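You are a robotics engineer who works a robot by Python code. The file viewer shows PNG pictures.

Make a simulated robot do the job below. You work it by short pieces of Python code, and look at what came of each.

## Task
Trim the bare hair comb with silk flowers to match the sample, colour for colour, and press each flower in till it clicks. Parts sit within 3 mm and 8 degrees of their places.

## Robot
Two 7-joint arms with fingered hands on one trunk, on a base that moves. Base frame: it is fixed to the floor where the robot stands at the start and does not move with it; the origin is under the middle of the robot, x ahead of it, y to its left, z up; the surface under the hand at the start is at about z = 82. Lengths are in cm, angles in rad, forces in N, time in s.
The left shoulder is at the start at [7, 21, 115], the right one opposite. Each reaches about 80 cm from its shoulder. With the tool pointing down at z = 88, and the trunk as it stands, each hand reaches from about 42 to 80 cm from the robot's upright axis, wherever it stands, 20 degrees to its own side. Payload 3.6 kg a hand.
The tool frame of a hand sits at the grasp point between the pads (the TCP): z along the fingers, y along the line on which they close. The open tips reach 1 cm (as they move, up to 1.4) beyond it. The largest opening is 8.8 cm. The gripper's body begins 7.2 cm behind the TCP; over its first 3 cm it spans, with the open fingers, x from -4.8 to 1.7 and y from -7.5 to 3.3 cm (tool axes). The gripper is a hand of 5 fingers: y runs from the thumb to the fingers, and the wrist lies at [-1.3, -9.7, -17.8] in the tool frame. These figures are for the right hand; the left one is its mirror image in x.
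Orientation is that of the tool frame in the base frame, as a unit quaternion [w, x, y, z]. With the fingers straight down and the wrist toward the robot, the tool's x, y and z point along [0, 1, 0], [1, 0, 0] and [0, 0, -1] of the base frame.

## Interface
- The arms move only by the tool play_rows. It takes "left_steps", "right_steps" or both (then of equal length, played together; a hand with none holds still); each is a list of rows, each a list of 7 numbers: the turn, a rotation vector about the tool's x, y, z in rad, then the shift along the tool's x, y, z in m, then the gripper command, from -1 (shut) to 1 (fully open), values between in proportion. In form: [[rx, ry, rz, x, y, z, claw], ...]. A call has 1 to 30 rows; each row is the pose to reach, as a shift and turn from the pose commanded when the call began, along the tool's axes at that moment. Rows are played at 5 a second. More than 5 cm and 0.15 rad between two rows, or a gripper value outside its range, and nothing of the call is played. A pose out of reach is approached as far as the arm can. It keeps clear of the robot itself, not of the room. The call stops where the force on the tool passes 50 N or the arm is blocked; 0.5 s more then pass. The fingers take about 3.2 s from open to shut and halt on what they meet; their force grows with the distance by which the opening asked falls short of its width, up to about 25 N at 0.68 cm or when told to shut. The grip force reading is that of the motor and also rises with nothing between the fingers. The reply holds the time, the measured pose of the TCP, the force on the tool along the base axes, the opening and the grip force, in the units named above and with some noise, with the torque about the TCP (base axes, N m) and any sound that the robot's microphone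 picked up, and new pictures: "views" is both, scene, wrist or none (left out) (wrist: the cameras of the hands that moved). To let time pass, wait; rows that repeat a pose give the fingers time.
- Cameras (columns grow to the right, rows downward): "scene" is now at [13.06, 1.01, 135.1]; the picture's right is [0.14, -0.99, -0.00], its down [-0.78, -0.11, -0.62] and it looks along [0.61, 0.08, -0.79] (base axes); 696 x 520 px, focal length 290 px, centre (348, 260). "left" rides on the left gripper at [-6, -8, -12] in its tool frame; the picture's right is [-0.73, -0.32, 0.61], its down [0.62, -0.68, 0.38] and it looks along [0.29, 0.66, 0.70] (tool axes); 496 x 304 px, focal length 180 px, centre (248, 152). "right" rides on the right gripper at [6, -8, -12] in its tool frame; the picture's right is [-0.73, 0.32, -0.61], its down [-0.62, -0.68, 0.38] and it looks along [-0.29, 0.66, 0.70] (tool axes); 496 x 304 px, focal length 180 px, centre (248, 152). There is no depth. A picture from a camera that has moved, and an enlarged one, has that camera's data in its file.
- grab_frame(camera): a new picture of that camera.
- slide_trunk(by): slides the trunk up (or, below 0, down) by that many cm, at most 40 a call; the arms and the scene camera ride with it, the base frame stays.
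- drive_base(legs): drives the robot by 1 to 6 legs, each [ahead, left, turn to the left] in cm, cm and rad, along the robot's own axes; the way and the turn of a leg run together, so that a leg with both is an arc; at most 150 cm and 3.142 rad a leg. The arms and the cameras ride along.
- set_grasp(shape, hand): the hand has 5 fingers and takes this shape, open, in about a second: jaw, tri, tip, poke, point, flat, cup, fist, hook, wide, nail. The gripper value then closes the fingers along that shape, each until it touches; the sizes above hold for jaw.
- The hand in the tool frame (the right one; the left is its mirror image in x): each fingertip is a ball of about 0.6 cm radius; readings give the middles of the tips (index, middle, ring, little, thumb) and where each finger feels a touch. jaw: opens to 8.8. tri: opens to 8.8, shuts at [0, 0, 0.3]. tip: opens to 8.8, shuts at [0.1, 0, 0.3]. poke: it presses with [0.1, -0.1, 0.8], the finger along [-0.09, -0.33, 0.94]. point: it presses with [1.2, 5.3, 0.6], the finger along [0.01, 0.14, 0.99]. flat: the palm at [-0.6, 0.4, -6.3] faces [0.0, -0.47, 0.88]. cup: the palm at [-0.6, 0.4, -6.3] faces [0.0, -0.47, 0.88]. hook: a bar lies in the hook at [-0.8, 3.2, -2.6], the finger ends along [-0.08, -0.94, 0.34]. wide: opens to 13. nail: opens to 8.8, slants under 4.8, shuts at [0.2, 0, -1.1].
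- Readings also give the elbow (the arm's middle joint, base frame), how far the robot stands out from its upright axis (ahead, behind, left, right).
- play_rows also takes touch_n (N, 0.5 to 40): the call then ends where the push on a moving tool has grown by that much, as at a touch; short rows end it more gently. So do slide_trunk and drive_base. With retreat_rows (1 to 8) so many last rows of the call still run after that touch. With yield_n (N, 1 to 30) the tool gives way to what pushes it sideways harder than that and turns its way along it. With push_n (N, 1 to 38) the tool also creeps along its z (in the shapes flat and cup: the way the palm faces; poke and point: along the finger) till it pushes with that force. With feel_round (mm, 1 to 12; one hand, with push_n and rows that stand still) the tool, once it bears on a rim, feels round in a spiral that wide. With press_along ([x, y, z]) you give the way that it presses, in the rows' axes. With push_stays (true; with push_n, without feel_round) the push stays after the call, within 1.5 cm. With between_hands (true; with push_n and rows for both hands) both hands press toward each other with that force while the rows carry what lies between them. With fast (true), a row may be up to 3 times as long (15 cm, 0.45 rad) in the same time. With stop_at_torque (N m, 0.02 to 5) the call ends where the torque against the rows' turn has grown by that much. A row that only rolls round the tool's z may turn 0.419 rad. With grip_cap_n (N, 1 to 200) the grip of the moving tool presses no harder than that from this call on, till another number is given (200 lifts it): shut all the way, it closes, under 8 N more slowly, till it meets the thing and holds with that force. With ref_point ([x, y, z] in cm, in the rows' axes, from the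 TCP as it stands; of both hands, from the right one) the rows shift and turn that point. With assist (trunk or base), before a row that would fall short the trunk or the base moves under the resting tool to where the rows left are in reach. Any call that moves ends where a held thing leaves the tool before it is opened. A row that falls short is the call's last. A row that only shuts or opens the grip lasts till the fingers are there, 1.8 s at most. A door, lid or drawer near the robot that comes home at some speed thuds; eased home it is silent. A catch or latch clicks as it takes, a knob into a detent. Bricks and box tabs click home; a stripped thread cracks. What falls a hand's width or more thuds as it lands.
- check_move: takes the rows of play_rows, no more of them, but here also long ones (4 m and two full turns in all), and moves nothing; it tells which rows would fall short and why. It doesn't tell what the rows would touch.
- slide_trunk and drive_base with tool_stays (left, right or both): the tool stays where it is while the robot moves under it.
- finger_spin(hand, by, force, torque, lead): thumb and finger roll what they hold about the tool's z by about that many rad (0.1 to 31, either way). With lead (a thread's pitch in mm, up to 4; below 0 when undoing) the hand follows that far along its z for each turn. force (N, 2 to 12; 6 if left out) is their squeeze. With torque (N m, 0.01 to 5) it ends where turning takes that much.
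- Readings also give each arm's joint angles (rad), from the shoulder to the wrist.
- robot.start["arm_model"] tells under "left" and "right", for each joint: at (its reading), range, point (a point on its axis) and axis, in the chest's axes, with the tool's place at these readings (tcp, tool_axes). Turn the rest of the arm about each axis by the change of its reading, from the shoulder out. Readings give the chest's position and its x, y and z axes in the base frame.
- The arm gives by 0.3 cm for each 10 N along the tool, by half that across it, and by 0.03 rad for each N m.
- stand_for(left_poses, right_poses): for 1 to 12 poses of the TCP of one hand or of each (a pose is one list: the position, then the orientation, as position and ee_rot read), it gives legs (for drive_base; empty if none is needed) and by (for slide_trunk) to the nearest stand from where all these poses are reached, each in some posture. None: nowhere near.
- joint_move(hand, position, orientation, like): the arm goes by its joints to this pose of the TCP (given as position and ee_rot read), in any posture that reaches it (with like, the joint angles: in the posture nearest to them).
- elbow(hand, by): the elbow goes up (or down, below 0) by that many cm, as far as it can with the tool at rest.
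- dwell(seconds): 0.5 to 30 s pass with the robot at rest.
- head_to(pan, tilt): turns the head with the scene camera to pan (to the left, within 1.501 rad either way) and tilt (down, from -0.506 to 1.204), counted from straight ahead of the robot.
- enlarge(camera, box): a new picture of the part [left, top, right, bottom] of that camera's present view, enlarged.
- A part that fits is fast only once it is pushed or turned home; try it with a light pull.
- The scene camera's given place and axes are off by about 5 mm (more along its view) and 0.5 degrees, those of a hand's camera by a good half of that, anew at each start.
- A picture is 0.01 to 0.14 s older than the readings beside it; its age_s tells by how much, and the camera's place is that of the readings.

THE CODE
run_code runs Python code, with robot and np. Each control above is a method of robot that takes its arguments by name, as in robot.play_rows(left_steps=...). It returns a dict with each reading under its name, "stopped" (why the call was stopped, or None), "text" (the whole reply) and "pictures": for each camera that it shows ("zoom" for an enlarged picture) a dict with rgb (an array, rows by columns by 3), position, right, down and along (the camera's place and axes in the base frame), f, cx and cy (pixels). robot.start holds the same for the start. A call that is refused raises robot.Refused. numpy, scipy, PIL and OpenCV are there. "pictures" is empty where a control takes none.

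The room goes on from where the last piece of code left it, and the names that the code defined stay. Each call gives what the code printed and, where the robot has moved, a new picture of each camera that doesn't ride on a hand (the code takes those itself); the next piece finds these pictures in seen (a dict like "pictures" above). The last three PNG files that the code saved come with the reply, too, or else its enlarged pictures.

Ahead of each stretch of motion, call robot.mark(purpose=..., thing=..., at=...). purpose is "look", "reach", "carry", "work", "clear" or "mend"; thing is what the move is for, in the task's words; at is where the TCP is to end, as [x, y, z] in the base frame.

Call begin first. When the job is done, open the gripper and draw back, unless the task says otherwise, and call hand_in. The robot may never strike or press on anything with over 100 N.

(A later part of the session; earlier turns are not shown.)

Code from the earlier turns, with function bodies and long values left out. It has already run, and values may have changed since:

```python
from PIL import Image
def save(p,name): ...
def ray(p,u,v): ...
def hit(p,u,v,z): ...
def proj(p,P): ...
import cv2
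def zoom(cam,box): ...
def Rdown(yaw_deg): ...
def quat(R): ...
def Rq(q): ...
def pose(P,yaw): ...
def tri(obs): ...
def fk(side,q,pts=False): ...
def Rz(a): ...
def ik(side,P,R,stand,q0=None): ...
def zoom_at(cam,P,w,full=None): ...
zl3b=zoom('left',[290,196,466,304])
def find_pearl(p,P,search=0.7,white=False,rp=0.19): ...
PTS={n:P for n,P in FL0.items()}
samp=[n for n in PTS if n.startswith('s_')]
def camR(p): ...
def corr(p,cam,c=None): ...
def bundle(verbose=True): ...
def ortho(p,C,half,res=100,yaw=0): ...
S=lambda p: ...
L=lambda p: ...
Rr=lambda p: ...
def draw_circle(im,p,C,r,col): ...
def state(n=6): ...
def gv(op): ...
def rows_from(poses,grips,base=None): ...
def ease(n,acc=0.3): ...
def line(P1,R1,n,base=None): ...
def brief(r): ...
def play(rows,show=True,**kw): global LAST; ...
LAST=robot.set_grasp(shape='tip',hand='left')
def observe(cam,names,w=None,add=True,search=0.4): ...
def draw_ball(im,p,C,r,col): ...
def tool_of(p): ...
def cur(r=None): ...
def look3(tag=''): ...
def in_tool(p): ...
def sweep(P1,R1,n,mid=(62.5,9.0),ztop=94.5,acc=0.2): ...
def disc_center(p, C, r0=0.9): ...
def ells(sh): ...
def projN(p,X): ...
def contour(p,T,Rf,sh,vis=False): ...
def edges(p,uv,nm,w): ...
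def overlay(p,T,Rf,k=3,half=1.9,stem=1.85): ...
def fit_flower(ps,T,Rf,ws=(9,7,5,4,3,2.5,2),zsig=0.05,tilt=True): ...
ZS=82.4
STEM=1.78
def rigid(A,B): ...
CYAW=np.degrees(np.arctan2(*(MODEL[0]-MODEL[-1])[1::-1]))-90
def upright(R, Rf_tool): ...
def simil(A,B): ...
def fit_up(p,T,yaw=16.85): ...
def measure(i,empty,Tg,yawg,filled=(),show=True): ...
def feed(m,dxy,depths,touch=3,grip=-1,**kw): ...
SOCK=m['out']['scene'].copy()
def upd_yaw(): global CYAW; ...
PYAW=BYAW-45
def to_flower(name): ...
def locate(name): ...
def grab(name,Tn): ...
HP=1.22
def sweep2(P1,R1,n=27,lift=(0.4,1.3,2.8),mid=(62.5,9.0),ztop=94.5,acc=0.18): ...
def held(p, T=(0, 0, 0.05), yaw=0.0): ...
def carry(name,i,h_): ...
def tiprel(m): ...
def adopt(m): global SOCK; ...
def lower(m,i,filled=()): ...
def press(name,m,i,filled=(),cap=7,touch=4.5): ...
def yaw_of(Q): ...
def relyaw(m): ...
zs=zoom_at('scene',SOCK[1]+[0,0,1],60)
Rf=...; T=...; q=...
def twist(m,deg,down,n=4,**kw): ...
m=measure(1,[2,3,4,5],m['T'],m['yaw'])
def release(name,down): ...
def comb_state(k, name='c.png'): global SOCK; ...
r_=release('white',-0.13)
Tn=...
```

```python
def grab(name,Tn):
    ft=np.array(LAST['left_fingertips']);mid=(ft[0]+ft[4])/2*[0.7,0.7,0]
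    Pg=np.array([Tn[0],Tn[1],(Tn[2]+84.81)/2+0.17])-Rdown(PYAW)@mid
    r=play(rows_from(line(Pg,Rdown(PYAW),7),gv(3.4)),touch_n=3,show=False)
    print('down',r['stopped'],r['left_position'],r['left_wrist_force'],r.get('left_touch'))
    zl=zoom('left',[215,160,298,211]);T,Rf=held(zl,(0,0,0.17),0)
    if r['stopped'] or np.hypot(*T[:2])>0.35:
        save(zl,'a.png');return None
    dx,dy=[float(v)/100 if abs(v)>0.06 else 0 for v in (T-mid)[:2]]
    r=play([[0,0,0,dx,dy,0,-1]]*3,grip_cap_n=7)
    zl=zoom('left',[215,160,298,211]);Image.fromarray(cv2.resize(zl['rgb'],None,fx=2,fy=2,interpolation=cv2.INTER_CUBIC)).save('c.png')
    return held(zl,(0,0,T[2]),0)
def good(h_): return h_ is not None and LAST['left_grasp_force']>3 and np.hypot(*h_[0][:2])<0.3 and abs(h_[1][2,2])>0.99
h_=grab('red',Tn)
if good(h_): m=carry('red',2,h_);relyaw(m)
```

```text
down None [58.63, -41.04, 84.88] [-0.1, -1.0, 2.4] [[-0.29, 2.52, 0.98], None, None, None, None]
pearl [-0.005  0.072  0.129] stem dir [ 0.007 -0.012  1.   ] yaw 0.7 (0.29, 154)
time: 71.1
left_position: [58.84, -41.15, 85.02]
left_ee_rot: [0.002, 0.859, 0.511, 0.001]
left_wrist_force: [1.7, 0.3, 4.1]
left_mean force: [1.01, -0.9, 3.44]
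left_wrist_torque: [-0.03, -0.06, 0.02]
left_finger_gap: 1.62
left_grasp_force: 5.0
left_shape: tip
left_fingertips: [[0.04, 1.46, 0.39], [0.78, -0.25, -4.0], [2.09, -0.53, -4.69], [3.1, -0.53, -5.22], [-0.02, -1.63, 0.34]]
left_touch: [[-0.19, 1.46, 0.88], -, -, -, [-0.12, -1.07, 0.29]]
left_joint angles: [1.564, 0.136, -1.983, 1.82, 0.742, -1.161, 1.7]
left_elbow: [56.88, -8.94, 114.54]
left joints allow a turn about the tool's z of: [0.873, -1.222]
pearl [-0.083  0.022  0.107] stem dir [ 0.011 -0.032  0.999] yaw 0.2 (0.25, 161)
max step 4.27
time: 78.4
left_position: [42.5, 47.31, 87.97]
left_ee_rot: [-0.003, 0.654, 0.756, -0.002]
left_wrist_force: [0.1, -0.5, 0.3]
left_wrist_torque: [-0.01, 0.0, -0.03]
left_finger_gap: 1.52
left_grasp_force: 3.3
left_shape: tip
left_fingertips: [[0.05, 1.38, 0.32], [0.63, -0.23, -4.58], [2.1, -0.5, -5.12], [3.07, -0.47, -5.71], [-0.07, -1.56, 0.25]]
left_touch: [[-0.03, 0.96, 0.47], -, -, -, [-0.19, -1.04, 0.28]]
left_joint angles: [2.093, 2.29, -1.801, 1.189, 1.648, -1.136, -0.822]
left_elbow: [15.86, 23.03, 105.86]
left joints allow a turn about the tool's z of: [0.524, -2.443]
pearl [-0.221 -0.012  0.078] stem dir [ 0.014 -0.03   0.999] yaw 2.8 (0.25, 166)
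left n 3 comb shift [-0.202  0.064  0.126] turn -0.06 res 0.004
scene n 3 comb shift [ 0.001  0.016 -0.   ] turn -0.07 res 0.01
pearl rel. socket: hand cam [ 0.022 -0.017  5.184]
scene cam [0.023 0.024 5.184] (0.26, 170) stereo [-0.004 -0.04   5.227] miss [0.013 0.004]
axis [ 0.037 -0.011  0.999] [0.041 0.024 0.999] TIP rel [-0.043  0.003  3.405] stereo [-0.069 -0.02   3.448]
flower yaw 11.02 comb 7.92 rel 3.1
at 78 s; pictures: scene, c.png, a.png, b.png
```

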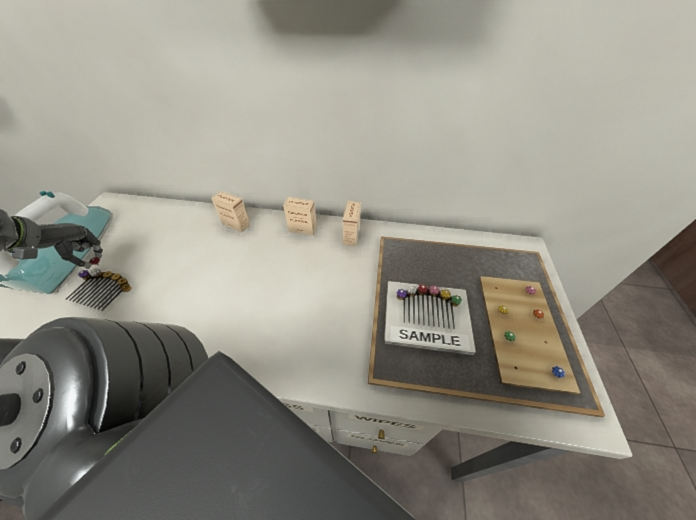

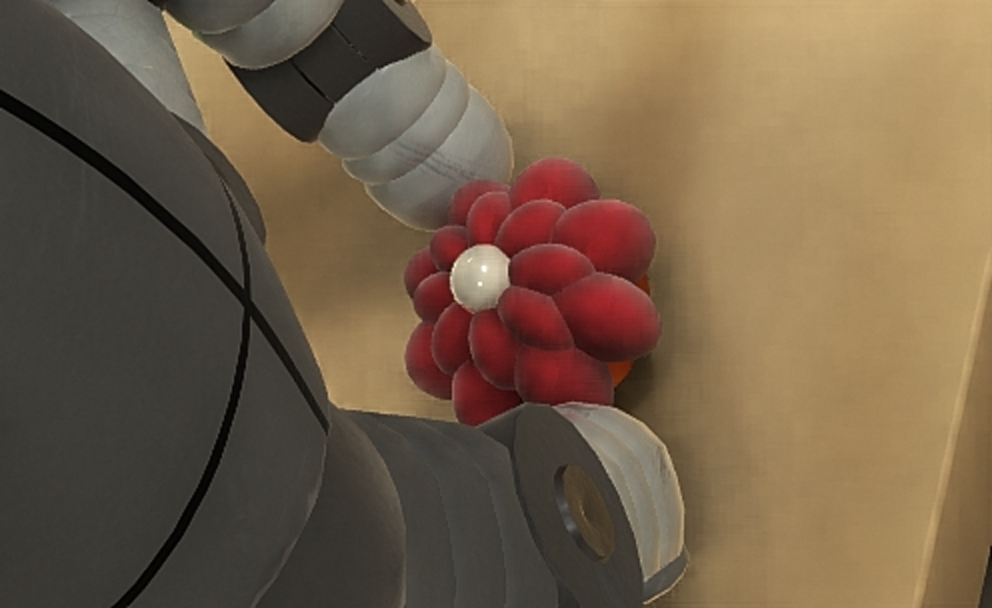

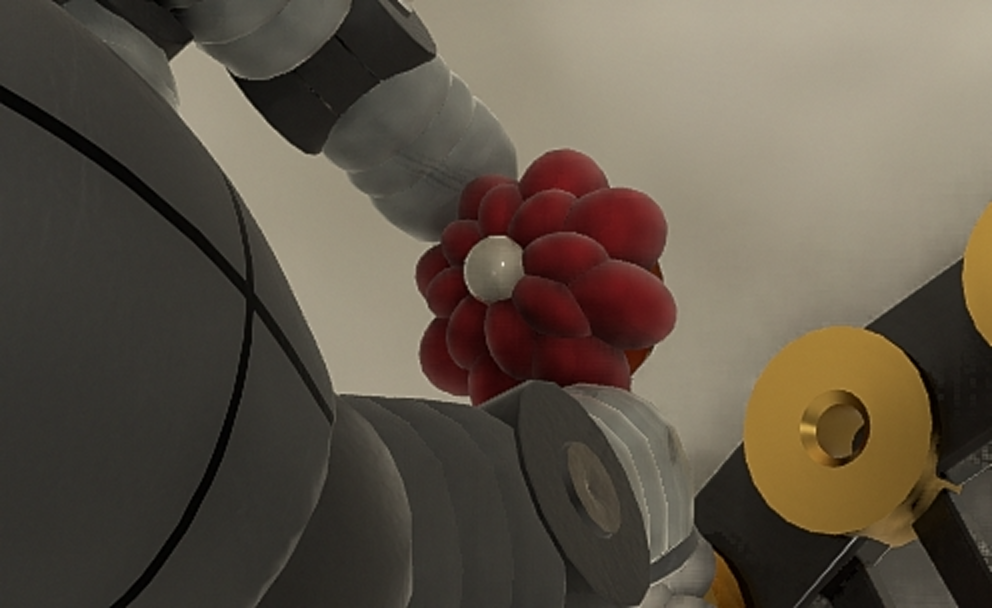

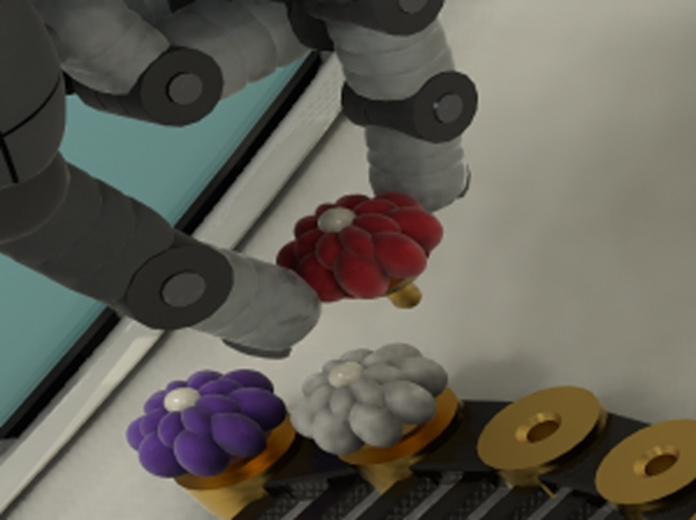

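```python
m=lower(m,2);relyaw(m)
```

```text
time: 80.4
left_position: [42.46, 47.25, 84.75]
left_ee_rot: [0.015, 0.674, 0.738, 0.008]
left_wrist_force: [0.6, 0.0, -0.2]
left_wrist_torque: [-0.02, -0.04, -0.04]
left_finger_gap: 1.47
left_grasp_force: 2.9
left_shape: tip
left_fingertips: [[-0.04, 1.37, 0.41], [0.65, -0.31, -4.44], [2.1, -0.5, -5.12], [3.09, -0.57, -5.58], [0.01, -1.52, 0.26]]
left_touch: [[-0.19, 1.02, 0.37], -, -, -, [-0.13, -1.08, 0.3]]
left_joint angles: [2.183, 2.297, -1.873, 1.098, 1.695, -1.126, -0.976]
left_elbow: [16.92, 22.66, 104.09]
left joints allow a turn about the tool's z of: [0.524, -2.618]
pearl [-0.204 -0.045  0.055] stem dir [ 0.018 -0.037  0.999] yaw -0.6 (0.24, 168)
left n 3 comb shift [-0.144 -0.093  0.074] turn -0.15 res 0.002
scene n 3 comb shift [-0.018 -0.011 -0.   ] turn 0.06 res 0.002
pearl rel. socket: hand cam [-0.098 -0.135  2.123]
scene cam [-0.087 -0.09   2.123] (0.27, 162) stereo [-0.126 -0.157  2.165] miss [0.027 0.012]
axis [ 0.007 -0.007  1.   ] [-0.003  0.028  1.   ] TIP rel [-0.11  -0.123  0.343] stereo [-0.138 -0.145  0.385]
flower yaw 4.43 comb 7.77 rel -3.33
at 80 s; pictures: scene, a.png, b.png
```

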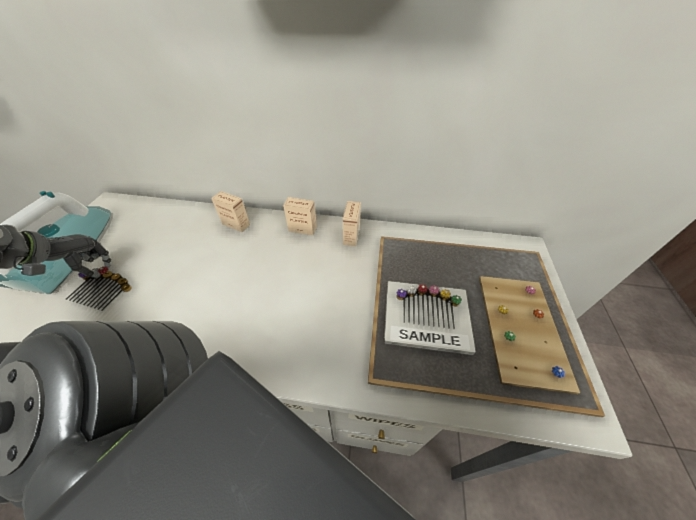

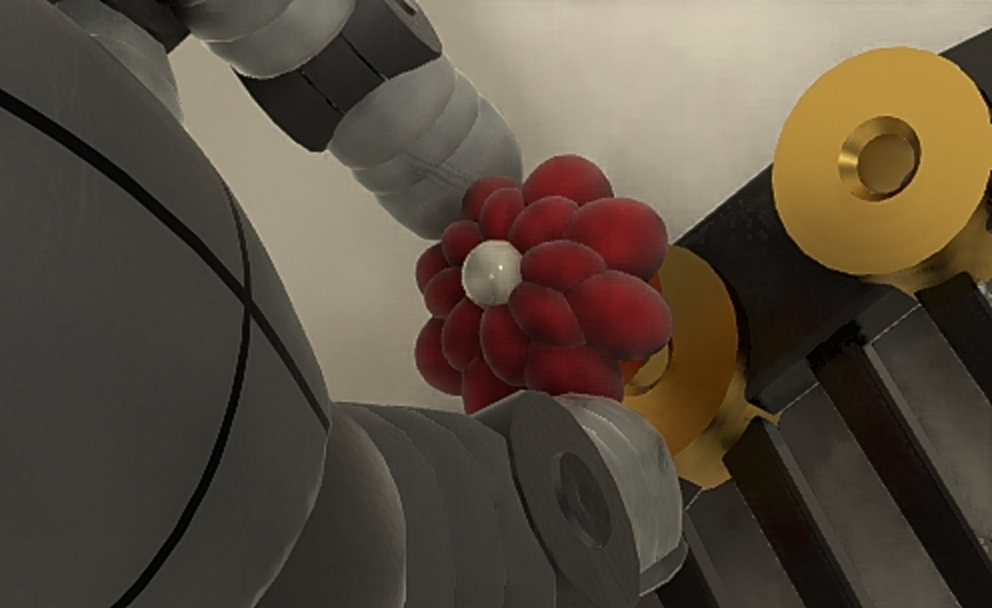

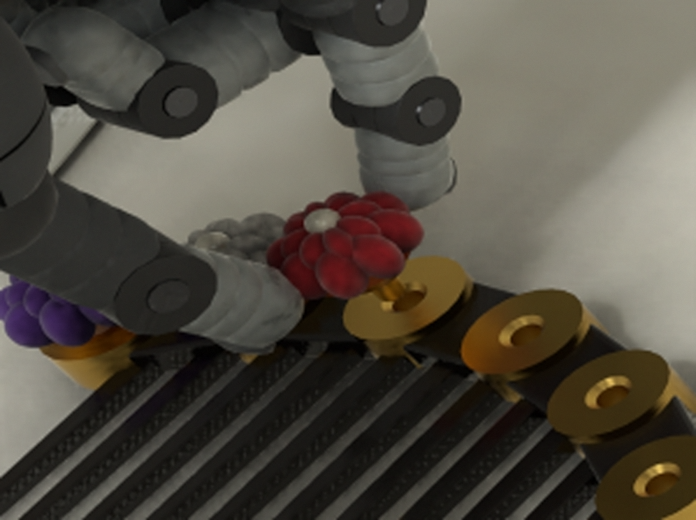

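```python
def press(name,m,i,filled=(),touch=4.5):
    adopt(m);tr=tiprel(m)+[0,-0.015,0]
    robot.mark(purpose='work',thing=name+' silk flower',at=[float(x) for x in m['P']-tr-[0,0,0.6]])
    R=m['R'];Rw=R@m['Rf'];y=np.degrees(np.arctan2(Rw[1,0],Rw[0,0]))-0.6*m['yaw'];dy=(CYAW-y+22.5)%45-22.5
    if abs(dy)<1.5: dy=0
    tip_t=m['T']-STEM*m['Rf'][:,2];tip0=m['P']+R@tip_t
    D=tr[2]+0.58+0.3;d0=max(tr[2]-0.2,0.05);ds=[d0/2,d0]+list(np.linspace(d0,D,9)[1:]);ps=[]
    for k,d in enumerate(ds):
        Rk=Rz(np.radians(dy*min(1,(k+1)/2)))@R
        ps.append((tip0-np.r_[tr[:2],d]-Rk@tip_t,Rk))
    print('tip',tr,'turn',round(dy,1),'depth',round(D,2))
    play(rows_from(ps,-1),touch_n=touch)
    return measure(i,list(range(i+1,6)),m['T'],m['yaw'],filled=filled)
m=press('red',m,2);relyaw(m)
```

```text
tip [-0.116 -0.149  0.364] turn 3.2 depth 1.24
time: 83.3
left_position: [42.59, 47.24, 83.7]
left_ee_rot: [0.016, 0.656, 0.755, 0.008]
left_wrist_force: [0.8, 0.4, 2.0]
left_wrist_torque: [0.0, 0.0, -0.01]
left_finger_gap: 1.71
left_grasp_force: 6.5
left_shape: tip
left_fingertips: [[0.06, 1.33, 0.27], [0.75, -0.28, -4.96], [2.1, -0.42, -5.36], [3.1, -0.53, -5.92], [-0.05, -1.43, 0.19]]
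left_touch: [[-0.02, 0.88, 0.34], -, -, -, [-0.1, -1.02, 0.23]]
left_joint angles: [2.201, 2.302, -1.904, 1.094, 1.677, -1.082, -0.937]
left_elbow: [16.79, 22.58, 103.81]
left joints allow a turn about the tool's z of: [0.524, -2.618]
heard: snap
stopped in row 10 (left hand): the force on the tool changed by as much as was asked; the commanded pose now lies on the row's line, as far along as the tool got
pearl [-0.158 -0.014  0.021] stem dir [ 0.016 -0.03   0.999] yaw -0.8 (0.26, 145)
left n 3 comb shift [-0.088  0.115  0.   ] turn 0.17 res 0.0
scene n 3 comb shift [ 0.02   0.035 -0.   ] turn 0.42 res 0.005
pearl rel. socket: hand cam [0.085 0.069 1.107]
scene cam [0.053 0.177 1.108] (0.3, 159) stereo [-0.001 -0.005  1.242] miss [0.015 0.007]
axis [-0.001 -0.005  1.   ] [0.    0.026 1.   ] TIP rel [ 0.086  0.078 -0.673] stereo [ 0.001  0.004 -0.538]
flower yaw 7.05 comb 8.14 rel -1.09
at 83 s; pictures: scene, a.png, b.png
```

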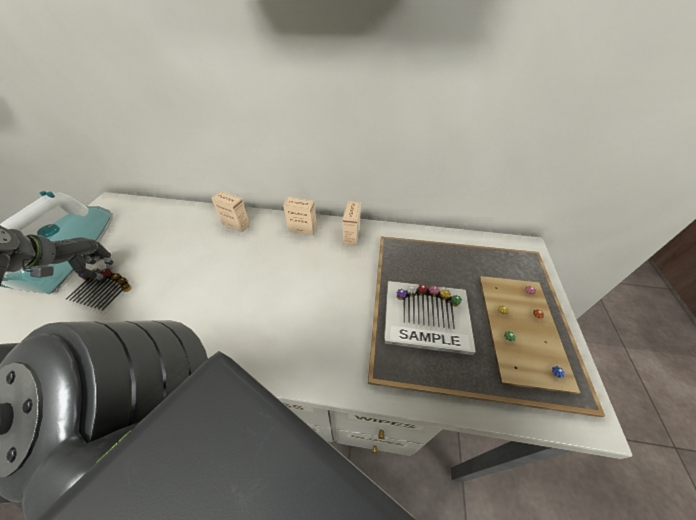

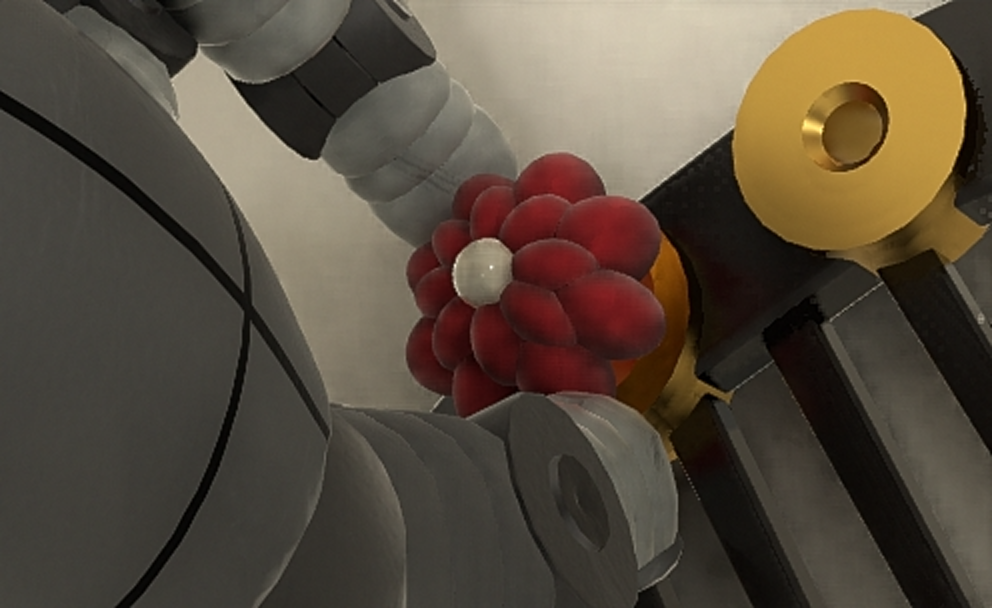

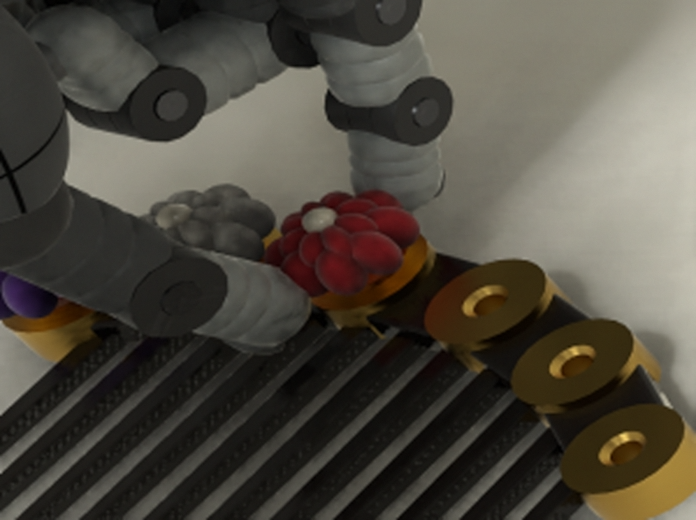

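```python
def pull(m,i,ref):
    # ref: a neighbouring socket; tells how far flower and comb rose, by the head camera
    adopt(m)
    def see(up):
        p=S(zoom_at('scene',SOCK[i]+[0,0,1],70))
        Tf=max((fit_flower([p],SOCK[i]+[0,0,HP+up+d],Rz(np.radians(CYAW)),zsig=1e-3) for d in (-0.12,0,0.12)),key=lambda t:t[2][1])[0]
        if ref>i: Tc=disc_center(p,SOCK[ref]+[0,0,up*0.6])[0];z0=ZS
        else: Tc=max((fit_flower([p],SOCK[ref]+[0,0,HP+up*d],Rz(np.radians(CYAW)),zsig=1e-3) for d in (0,0.5,1)),key=lambda t:t[2][1])[0];z0=ZS+HP
        d=Tf-p['position'];k=np.hypot(*d[:2])/-d[2];u=np.r_[d[:2]/np.hypot(*d[:2]),0]
        return np.array([hit(p,*proj(p,Tf),ZS+HP)@u/k,hit(p,*proj(p,Tc),z0)@u/k]),hit(p,*proj(p,Tf),ZS+HP),hit(p,*proj(p,Tc),z0),u/k
    _,f0,c0,w=see(0)
    r=feed(m,(0,0),[-0.17,-0.35,-0.5],touch=8)
    _,f1,c1,w=see(0.3)
    df,dc=(f1-f0)@w,(c1-c0)@w;print('flower rose',round(df,2),'comb rose',round(dc,2))
    return df,dc
df,dc=pull(m,2,3)
if dc>0.1 and dc>0.55*df:
    r_=release('red',max(df-0.03,0.1));comb_state(3)
    if r_['stopped'] is None and r_['left_finger_gap']>3: Tn=to_flower('pink')
```

```text
time: 84.3
left_position: [42.5, 47.42, 84.21]
left_ee_rot: [0.016, 0.656, 0.755, 0.008]
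left_wrist_force: [-0.5, 0.0, -0.3]
left_wrist_torque: [0.02, 0.01, 0.0]
left_finger_gap: 1.71
left_grasp_force: 2.9
left_shape: tip
left_fingertips: [[0.06, 1.33, 0.27], [0.7, -0.33, -4.53], [2.08, -0.4, -5.23], [2.98, -0.59, -5.66], [-0.12, -1.57, 0.23]]
left_touch: [[-0.13, 0.87, 0.21], -, -, -, [-0.17, -1.05, 0.29]]
left_joint angles: [2.192, 2.302, -1.894, 1.101, 1.677, -1.087, -0.93]
left_elbow: [16.82, 22.81, 103.94]
left joints allow a turn about the tool's z of: [0.524, -2.618]
flower rose 0.32 comb rose 0.29
time: 87.5
left_position: [42.72, 47.22, 87.79]
left_ee_rot: [0.016, 0.656, 0.755, 0.008]
left_wrist_force: [-0.2, -0.3, -0.3]
left_wrist_torque: [-0.01, 0.05, -0.01]
left_finger_gap: 3.33
left_grasp_force: 0.0
left_shape: tip
left_fingertips: [[0.02, 2.29, 0.29], [0.73, -0.26, -3.98], [2.07, -0.68, -4.67], [3.02, -0.67, -5.23], [-0.05, -2.28, 0.24]]
left_joint angles: [2.112, 2.299, -1.799, 1.175, 1.677, -1.134, -0.855]
left_elbow: [16.2, 22.75, 105.69]
left joints allow a turn about the tool's z of: [0.524, -2.618]
comb [42.127 45.813 82.4  ] 9.95
0 off [0.005 0.025 1.22 ] axis [-0.001  0.015  1.   ] yaw -4.0 (0.25, 174)
1 off [0.002 0.006 1.22 ] axis [-0.002 -0.002  1.   ] yaw 9.0 (0.23, 172)
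2 off [0.008 0.025 1.22 ] axis [0.021 0.017 1.   ] yaw -0.8 (0.29, 162)
max step 4.32417005777526
time: 93.7
left_position: [78.25, -42.48, 88.82]
left_ee_rot: [0.001, 0.856, 0.517, 0.002]
left_wrist_force: [-1.1, 0.2, -1.0]
left_wrist_torque: [-0.01, 0.02, 0.0]
left_finger_gap: 3.35
left_grasp_force: 0.1
left_shape: tip
left_fingertips: [[0.02, 2.29, 0.29], [0.73, -0.26, -3.98], [2.07, -0.68, -4.67], [3.02, -0.67, -5.23], [-0.05, -2.28, 0.24]]
left_joint angles: [1.587, 0.035, -1.934, 1.035, 1.223, -0.815, 0.972]
left_elbow: [56.17, -12.14, 114.84]
left joints allow a turn about the tool's z of: [0.873, -0.873]
pink [ 0.159 -0.059  0.   ] (0.23, 186)
orange [ 0.155 -0.049 -0.   ] (0.24, 175)
scale 1.0001 flower [ 78.038 -42.695  84.812] tcp [ 78.361 -42.52   88.831] in tool [-0.312 -0.216  4.018]
at 94 s; pictures: scene, c.png, b.png, a.png
```

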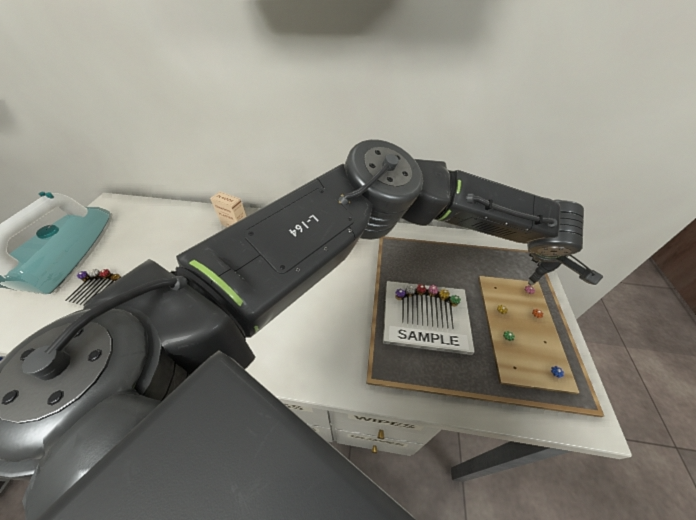

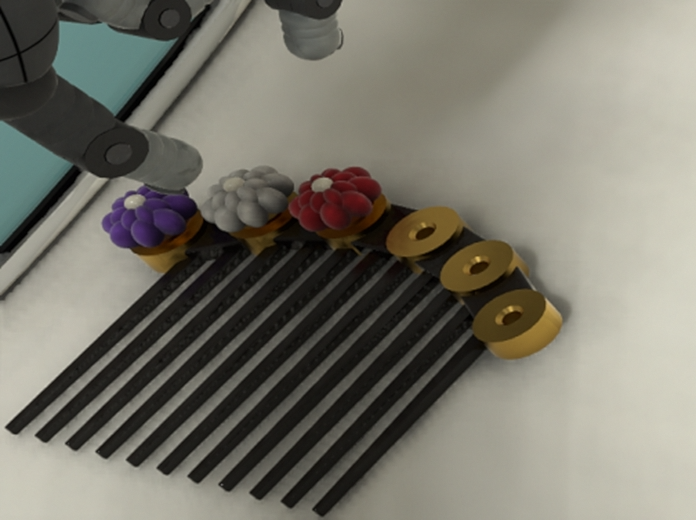

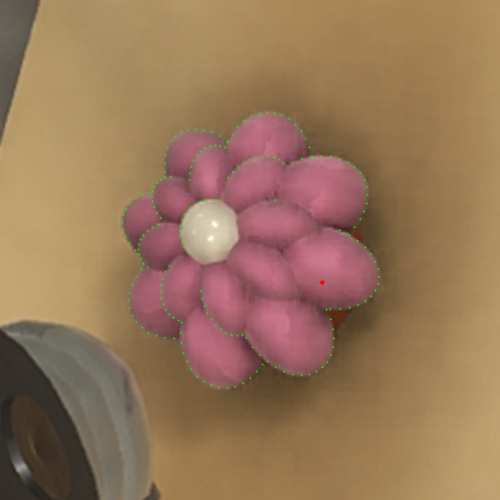

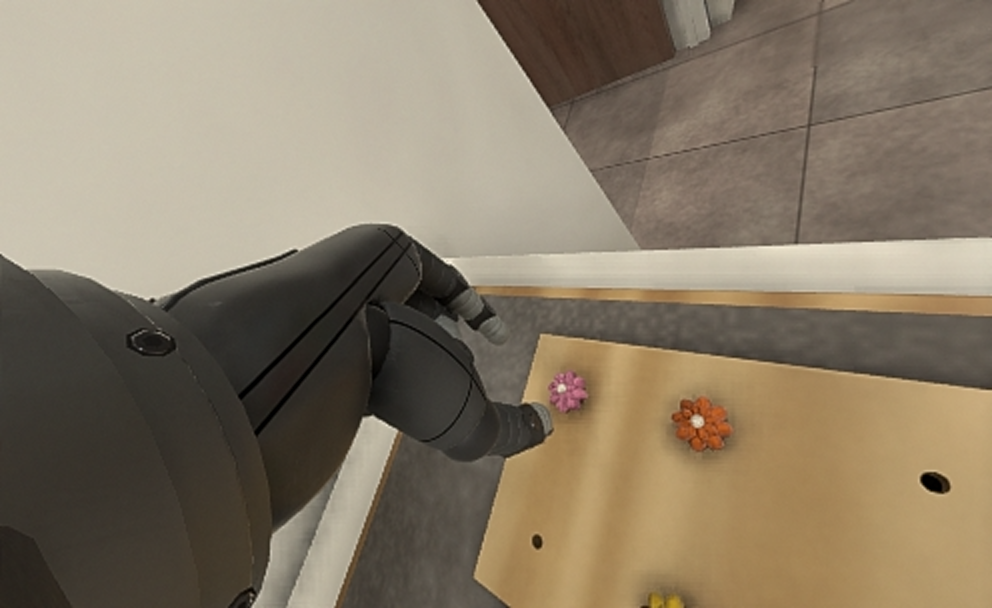

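```python
def grab(name,Tn):
    ft=np.array(LAST['left_fingertips']);mid=(ft[0]+ft[4])/2*[0.5,0.5,0]+[-0.02,-0.02,0]
    Pg=np.array([Tn[0],Tn[1],(Tn[2]+84.81)/2+0.23])-Rdown(PYAW)@mid
    r=play(rows_from(line(Pg,Rdown(PYAW),7),gv(3.4)),touch_n=3,show=False)
    print('down',r['stopped'],r['left_position'],r['left_wrist_force'],r.get('left_touch'))
    zg=cur()[0][2]-84.81
    zl=zoom('left',[215,160,298,211]);T,Rf=held(zl,(0,0,zg),0)
    if r['stopped'] or np.hypot(*T[:2])>0.4:
        save(zl,'a.png');return None
    dx,dy=[float(v)/100 if abs(v)>0.06 else 0 for v in (T-mid)[:2]]
    dz=float(T[2]-0.2)/100 if abs(T[2]-0.2)>0.09 else 0
    r=play([[0,0,0,dx,dy,dz,gv(3.0)]]*bool(dx or dy or dz)+[[0,0,0,dx,dy,dz,-1]]*2,grip_cap_n=7)
    zl=zoom('left',[215,160,298,211]);Image.fromarray(cv2.resize(zl['rgb'],None,fx=2,fy=2,interpolation=cv2.INTER_CUBIC)).save('c.png')
    return held(zl,(0,0,cur()[0][2]-84.81),0)
h_=grab('pink',Tn)
if good(h_): m=carry('pink',3,h_);relyaw(m)
```

```text
down None [78.12, -42.72, 84.94] [0.3, -0.2, -0.4] None
pearl [-0.091 -0.247  0.041] stem dir [ 0.001 -0.     1.   ] yaw 0.0 (0.23, 182)
time: 98.8
left_position: [77.79, -42.41, 85.17]
left_ee_rot: [0.001, 0.858, 0.514, 0.001]
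left_wrist_force: [0.7, -1.1, 1.5]
left_mean force: [0.04, -0.07, 0.01]
left_wrist_torque: [0.0, 0.01, 0.01]
left_finger_gap: 1.89
left_grasp_force: 7.0
left_shape: tip
left_fingertips: [[-0.14, 1.33, 0.27], [0.7, -0.32, -4.96], [2.1, -0.45, -5.44], [3.11, -0.48, -5.91], [0.01, -1.55, 0.21]]
left_touch: [[-0.13, 1.01, 0.26], -, -, -, [-0.09, -1.09, 0.22]]
left_joint angles: [1.513, 0.017, -1.946, 0.997, 1.164, -0.77, 0.99]
left_elbow: [55.88, -12.57, 112.5]
left joints allow a turn about the tool's z of: [0.873, -0.873]
pearl [-0.051 -0.084  0.256] stem dir [-0.018  0.038  0.999] yaw -3.3 (0.24, 151)
max step 4.28
time: 106.0
left_position: [43.1, 44.82, 87.62]
left_ee_rot: [-0.001, 0.644, 0.765, -0.003]
left_wrist_force: [0.1, -0.2, 0.1]
left_wrist_torque: [0.0, -0.03, -0.01]
left_finger_gap: 1.7
left_grasp_force: 6.6
left_shape: tip
left_fingertips: [[-0.02, 1.26, 0.27], [0.71, -0.3, -4.88], [2.05, -0.44, -5.5], [3.11, -0.48, -5.91], [0.08, -1.5, 0.16]]
left_touch: [[-0.13, 0.96, 0.28], -, -, -, [-0.03, -0.99, 0.17]]
left_joint angles: [2.061, 2.354, -1.817, 1.353, 1.607, -1.086, -0.686]
left_elbow: [14.21, 21.88, 105.69]
left joints allow a turn about the tool's z of: [0.698, -2.793]
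pearl [ 0.014 -0.112  0.266] stem dir [ 0.011 -0.01   1.   ] yaw -4.0 (0.23, 154)
left n 2 comb shift [-0.112 -0.006  0.048] turn 0.01 res 0.003
scene n 2 comb shift [ 0.011 -0.011 -0.   ] turn -0.05 res 0.007
pearl rel. socket: hand cam [-0.076  0.051  4.751]
scene cam [-0.057 -0.013  4.751] (0.25, 154) stereo [-0.031  0.098  4.669] miss [0. 0.]
axis [ 0.015 -0.006  1.   ] [0.004 0.013 1.   ] TIP rel [-0.102  0.061  2.971] stereo [-0.057  0.108  2.889]
flower yaw 5.86 comb 9.96 rel -4.1
at 106 s; pictures: scene, c.png, a.png, b.png
```

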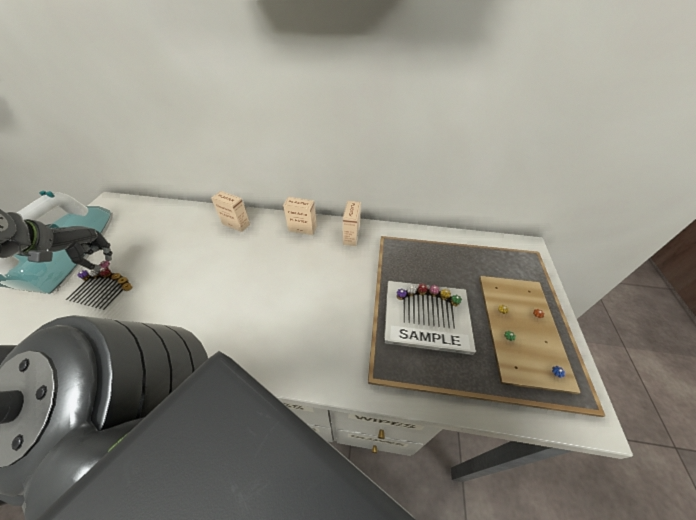

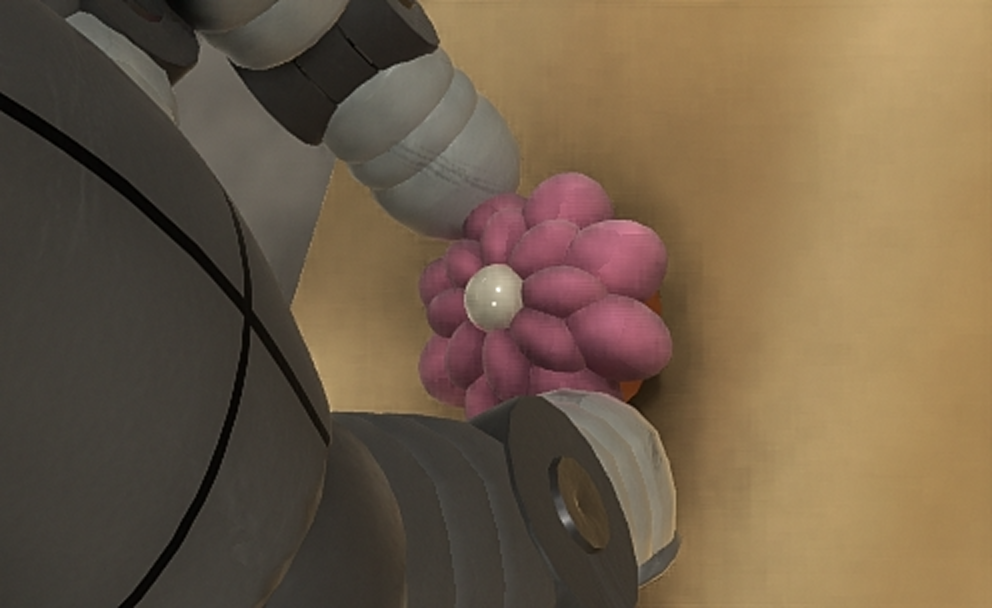

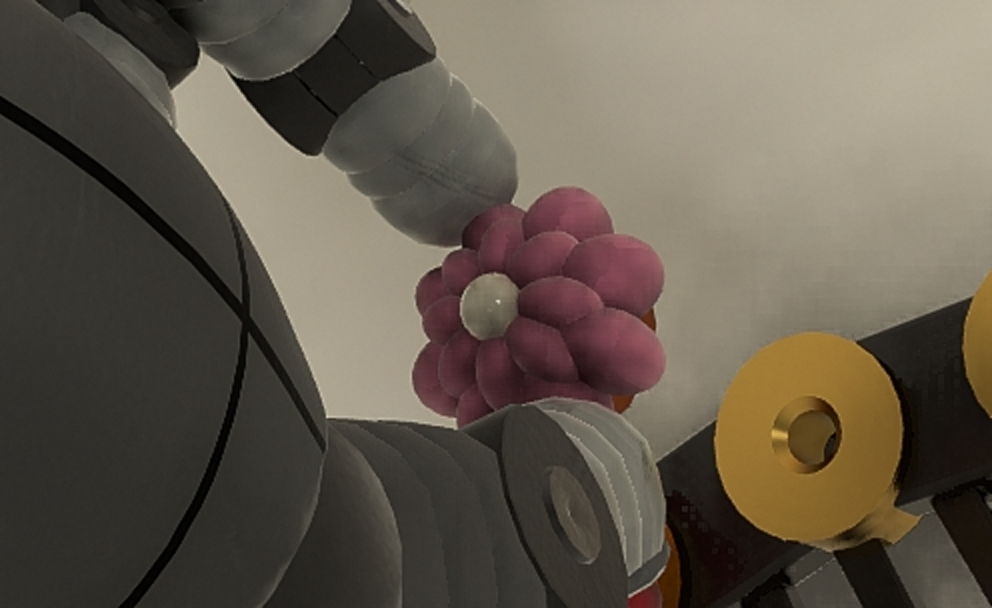

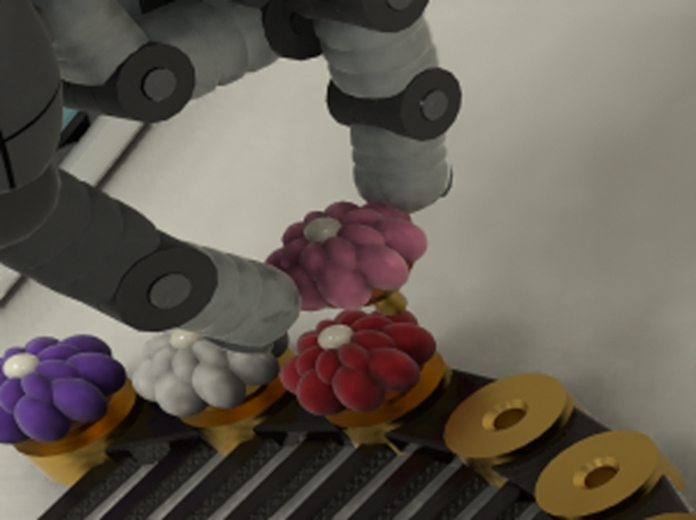

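```python
def tiprel(m): return 0.25*m['rel']+0.75*m['st']-STEM*m['ax']+[0.008,0,0]
def lower(m,i,filled=()):
    adopt(m)
    Rt=Rz(np.radians(0.5*m['yaw']))@upright(m['R'],m['Rf']);tip_t=m['T']-STEM*m['Rf'][:,2]
    Pt=m['P']+m['R']@tip_t-tiprel(m)+[0,0,0.33]-Rt@tip_t
    play(rows_from(line(Pt,Rt,7),-1),touch_n=3)
    return measure(i,list(range(i+1,6)),m['T'],m['yaw'],filled=filled)
def ready(m):
    tr=tiprel(m)
    return LAST['stopped'] is None and len(m['out'])==2 and np.linalg.norm(m['rel']-m['st'])<0.22 and np.hypot(*tr[:2])<0.3 and 0.08<tr[2]<0.7 and abs(relyaw(m))<6
m=lower(m,3)
if ready(m): m=press('pink',m,3);relyaw(m)
```

```text
time: 107.8
left_position: [43.14, 44.85, 84.96]
left_ee_rot: [0.007, 0.632, 0.775, 0.003]
left_wrist_force: [0.0, 0.0, 0.1]
left_wrist_torque: [-0.01, -0.02, 0.01]
left_finger_gap: 1.69
left_grasp_force: 6.6
left_shape: tip
left_fingertips: [[-0.02, 1.26, 0.27], [0.71, -0.3, -4.88], [2.05, -0.44, -5.5], [3.11, -0.48, -5.91], [-0.04, -1.6, 0.16]]
left_touch: [[-0.03, 1.05, 0.29], -, -, -, [-0.08, -1.09, 0.28]]
left_joint angles: [2.107, 2.374, -1.885, 1.333, 1.595, -1.019, -0.693]
left_elbow: [14.14, 21.71, 104.24]
left joints allow a turn about the tool's z of: [0.698, -2.443]
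pearl [-0.039 -0.123  0.27 ] stem dir [ 0.005 -0.004  1.   ] yaw -1.7 (0.22, 156)
left n 2 comb shift [-0.14   0.081 -0.024] turn 0.11 res 0.001
scene n 2 comb shift [-0.008 -0.003 -0.   ] turn 0.05 res 0.003
pearl rel. socket: hand cam [ 0.067 -0.009  2.103]
scene cam [ 0.082 -0.016  2.104] (0.24, 157) stereo [0.075 0.    2.088] miss [0.012 0.004]
axis [-0.008  0.002  1.   ] [-0.012 -0.001  1.   ] TIP rel [ 0.082 -0.013  0.324] stereo [ 0.09  -0.004  0.308]
flower yaw 9.94 comb 10.0 rel -0.07
tip [ 0.096 -0.021  0.312] turn 0 depth 1.19
time: 110.0
left_position: [43.11, 44.7, 84.02]
left_ee_rot: [0.007, 0.632, 0.775, 0.003]
left_wrist_force: [-0.4, 0.7, 4.2]
left_wrist_torque: [-0.02, 0.02, -0.03]
left_finger_gap: 1.71
left_grasp_force: 7.3
left_shape: tip
left_fingertips: [[-0.02, 1.26, 0.27], [0.71, -0.3, -4.88], [2.05, -0.44, -5.5], [3.11, -0.48, -5.91], [-0.02, -1.57, 0.22]]
left_touch: [[-0.16, 0.94, 0.32], -, -, -, [-0.1, -1.14, 0.25]]
left_joint angles: [2.122, 2.377, -1.908, 1.319, 1.597, -1.005, -0.71]
left_elbow: [14.3, 21.6, 103.88]
left joints allow a turn about the tool's z of: [0.698, -2.443]
heard: snap
pearl [-0.018 -0.077  0.253] stem dir [ 0.018 -0.016  1.   ] yaw -1.7 (0.24, 153)
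left n 2 comb shift [-0.016 -0.077  0.115] turn -0.09 res 0.006
scene n 2 comb shift [-0.021  0.003 -0.   ] turn -0.02 res 0.006
pearl rel. socket: hand cam [-0.027 -0.021  1.291]
scene cam [-0.011 -0.087  1.292] (0.25, 156) stereo [0.025 0.034 1.198] miss [-0.007 -0.003]
axis [ 0.005 -0.009  1.   ] [ 0.012 -0.021  1.   ] TIP rel [-0.037 -0.004 -0.489] stereo [ 0.015  0.05  -0.582]
flower yaw 9.9 comb 9.85 rel 0.05
at 110 s; pictures: scene, a.png, b.png
```

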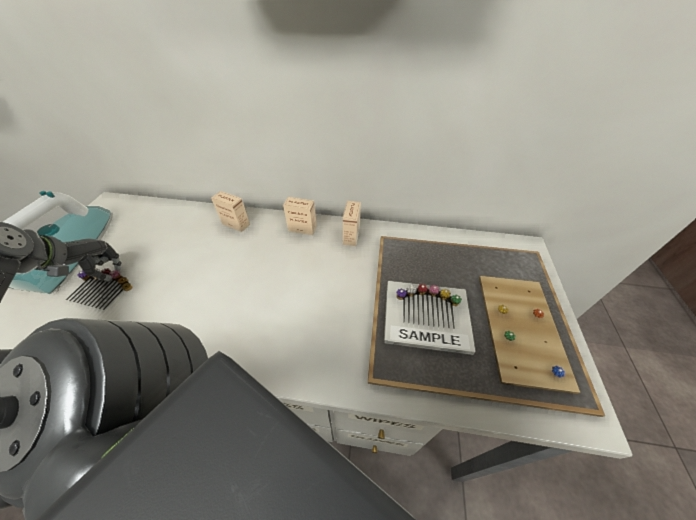

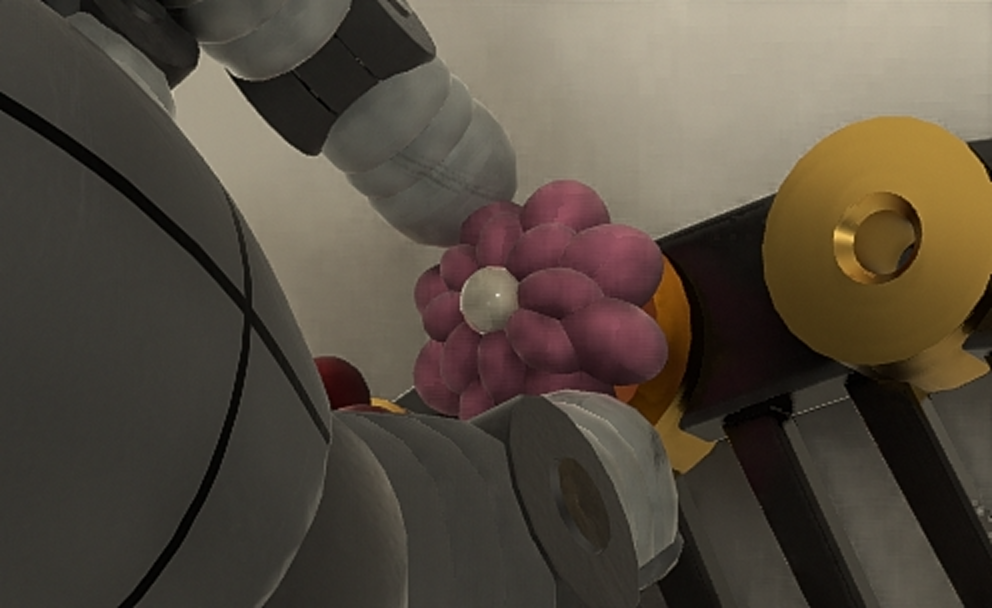

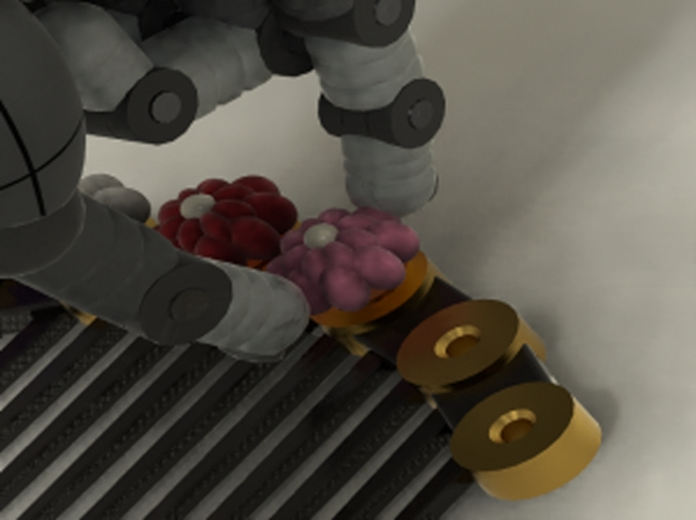

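```python
df,dc=pull(m,3,4)
if dc>0.1 and dc>0.55*df:
    r_=release('pink',max(df-0.03,0.1));comb_state(4)
    if r_['stopped'] is None and r_['left_finger_gap']>3: Tn=to_flower('yellow')
```

```text
time: 110.9
left_position: [43.1, 44.76, 84.19]
left_ee_rot: [0.007, 0.632, 0.775, 0.002]
left_wrist_force: [-0.1, 0.9, 0.1]
left_wrist_torque: [-0.01, 0.0, -0.01]
left_finger_gap: 1.71
left_grasp_force: 6.7
left_shape: tip
left_fingertips: [[-0.02, 1.26, 0.27], [0.71, -0.3, -4.88], [2.05, -0.44, -5.5], [3.11, -0.48, -5.91], [-0.02, -1.57, 0.22]]
left_touch: [[-0.1, 1.0, 0.32], -, -, -, [-0.14, -1.06, 0.21]]
left_joint angles: [2.119, 2.377, -1.906, 1.321, 1.595, -1.007, -0.707]
left_elbow: [14.28, 21.71, 104.13]
left joints allow a turn about the tool's z of: [0.698, -2.443]
flower rose -0.02 comb rose -0.01
at 111 s; pictures: scene, 431_zoom.png, 436_zoom.png
```

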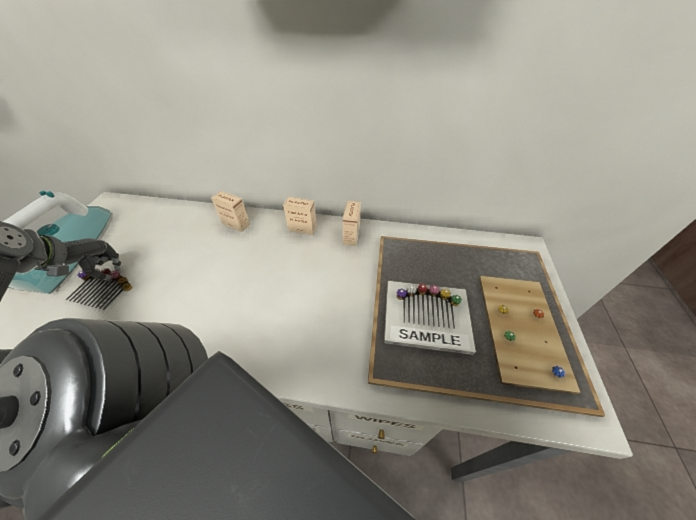

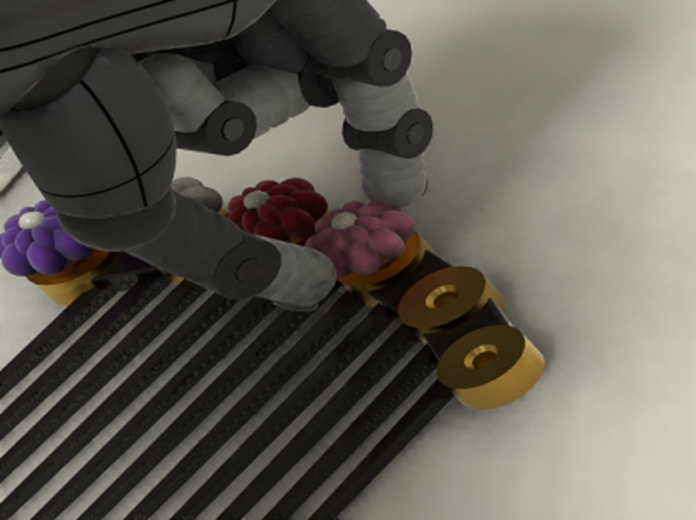

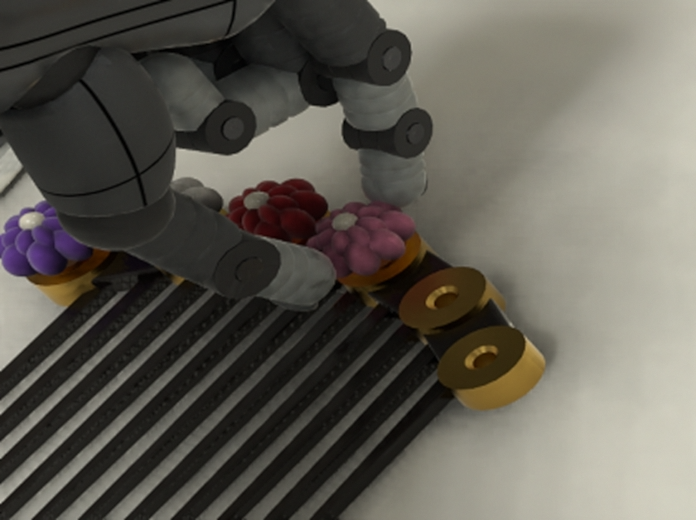

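```python
def pull(m,i,ref,up=None):
    adopt(m)
    if up is None: up=0.3+0.1*max(0,LAST['left_wrist_force'][2])
    def see(up):
        p=S(zoom_at('scene',SOCK[i]+[0,0,1],70))
        Tf=max((fit_flower([p],SOCK[i]+[0,0,HP+up+d],Rz(np.radians(CYAW)),zsig=1e-3) for d in (-0.2,-0.1,0,0.12)),key=lambda t:t[2][1])[0]
        if ref>i: Tc=disc_center(p,SOCK[ref]+[0,0,up*0.6])[0];z0=ZS
        else: Tc=max((fit_flower([p],SOCK[ref]+[0,0,HP+up*d],Rz(np.radians(CYAW)),zsig=1e-3) for d in (0,0.5,1)),key=lambda t:t[2][1])[0];z0=ZS+HP
        d=Tf-p['position'];k=np.hypot(*d[:2])/-d[2];u=np.r_[d[:2]/np.hypot(*d[:2]),0]
        return hit(p,*proj(p,Tf),ZS+HP),hit(p,*proj(p,Tc),z0),u/k
    f0,c0,w=see(0)
    r=feed(m,(0,0),[-up/3,-up*2/3,-up],touch=10)
    f1,c1,w=see(0.3)
    df,dc=(f1-f0)@w,(c1-c0)@w;print('flower rose',round(df,2),'comb rose',round(dc,2))
    return df,dc
df,dc=pull(m,3,4,0.3)
if dc>0.1 and dc>0.55*df:
    r_=release('pink',max(df-0.03,0.1));comb_state(4)
    if r_['stopped'] is None and r_['left_finger_gap']>3: Tn=to_flower('yellow')
```

```text
time: 111.9
left_position: [42.91, 44.83, 84.58]
left_ee_rot: [0.006, 0.631, 0.776, 0.002]
left_wrist_force: [-1.1, -0.3, -0.2]
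left_wrist_torque: [0.03, 0.0, 0.01]
left_finger_gap: 1.7
left_grasp_force: 7.4
left_shape: tip
left_fingertips: [[-0.02, 1.26, 0.27], [0.71, -0.3, -4.88], [2.05, -0.44, -5.5], [3.11, -0.48, -5.91], [-0.02, -1.56, 0.26]]
left_touch: [[-0.1, 1.0, 0.4], -, -, -, [-0.12, -1.17, 0.39]]
left_joint angles: [2.133, 2.381, -1.887, 1.325, 1.578, -1.03, -0.703]
left_elbow: [14.42, 21.12, 103.86]
left joints allow a turn about the tool's z of: [0.698, -2.443]
flower rose 0.46 comb rose 0.47
time: 114.7
left_position: [42.99, 44.84, 88.21]
left_ee_rot: [0.007, 0.631, 0.776, 0.003]
left_wrist_force: [0.4, -0.1, 0.8]
left_wrist_torque: [-0.01, 0.0, 0.03]
left_finger_gap: 3.44
left_grasp_force: 0.1
left_shape: tip
left_fingertips: [[0.01, 2.27, 0.29], [0.67, -0.31, -4.02], [2.06, -0.59, -4.57], [3.09, -0.75, -5.22], [-0.05, -2.33, 0.19]]
left_joint angles: [2.065, 2.37, -1.796, 1.374, 1.59, -1.084, -0.648]
left_elbow: [13.82, 21.64, 105.15]
left joints allow a turn about the tool's z of: [0.698, -2.793]
comb [42.1   45.915 82.4  ] 10.54
0 off [0.002 0.019 1.22 ] axis [-0.005  0.014  1.   ] yaw -4.0 (0.25, 176)
1 off [0.004 0.001 1.22 ] axis [0.009 0.007 1.   ] yaw 9.3 (0.28, 97)
2 off [0.007 0.023 1.22 ] axis [0.02  0.019 1.   ] yaw -1.0 (0.26, 169)
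3 off [0.005 0.013 1.22 ] axis [ 0.016 -0.015  1.   ] yaw 0.6 (0.25, 186)
max step 3.947038202392729
time: 121.5
left_position: [70.65, -37.53, 88.74]
left_ee_rot: [0.002, 0.857, 0.515, 0.0]
left_wrist_force: [0.5, -0.9, 0.9]
left_wrist_torque: [0.03, -0.01, -0.03]
left_finger_gap: 3.44
left_grasp_force: 0.2
left_shape: tip
left_fingertips: [[0.01, 2.27, 0.29], [0.67, -0.31, -4.02], [2.06, -0.59, -4.57], [3.09, -0.75, -5.22], [-0.05, -2.33, 0.19]]
left_joint angles: [1.658, 0.274, -1.962, 1.593, 0.967, -0.934, 1.342]
left_elbow: [57.22, -4.61, 116.7]
left joints allow a turn about the tool's z of: [0.524, -1.396]
yellow [ 0.073 -0.004  0.   ] (0.25, 181)
orange [ 0.077 -0.033  0.   ] (0.25, 193)
green [ 0.044 -0.012  0.   ] (0.24, 179)
blue [ 0.028 -0.026  0.   ] (0.26, 187)
scale 1.0035 flower [ 70.15  -37.682  84.865] tcp [ 70.6   -37.574  88.673] in tool [-0.29  -0.355  3.808]
at 122 s; pictures: scene, c.png, b.png, a.png
```

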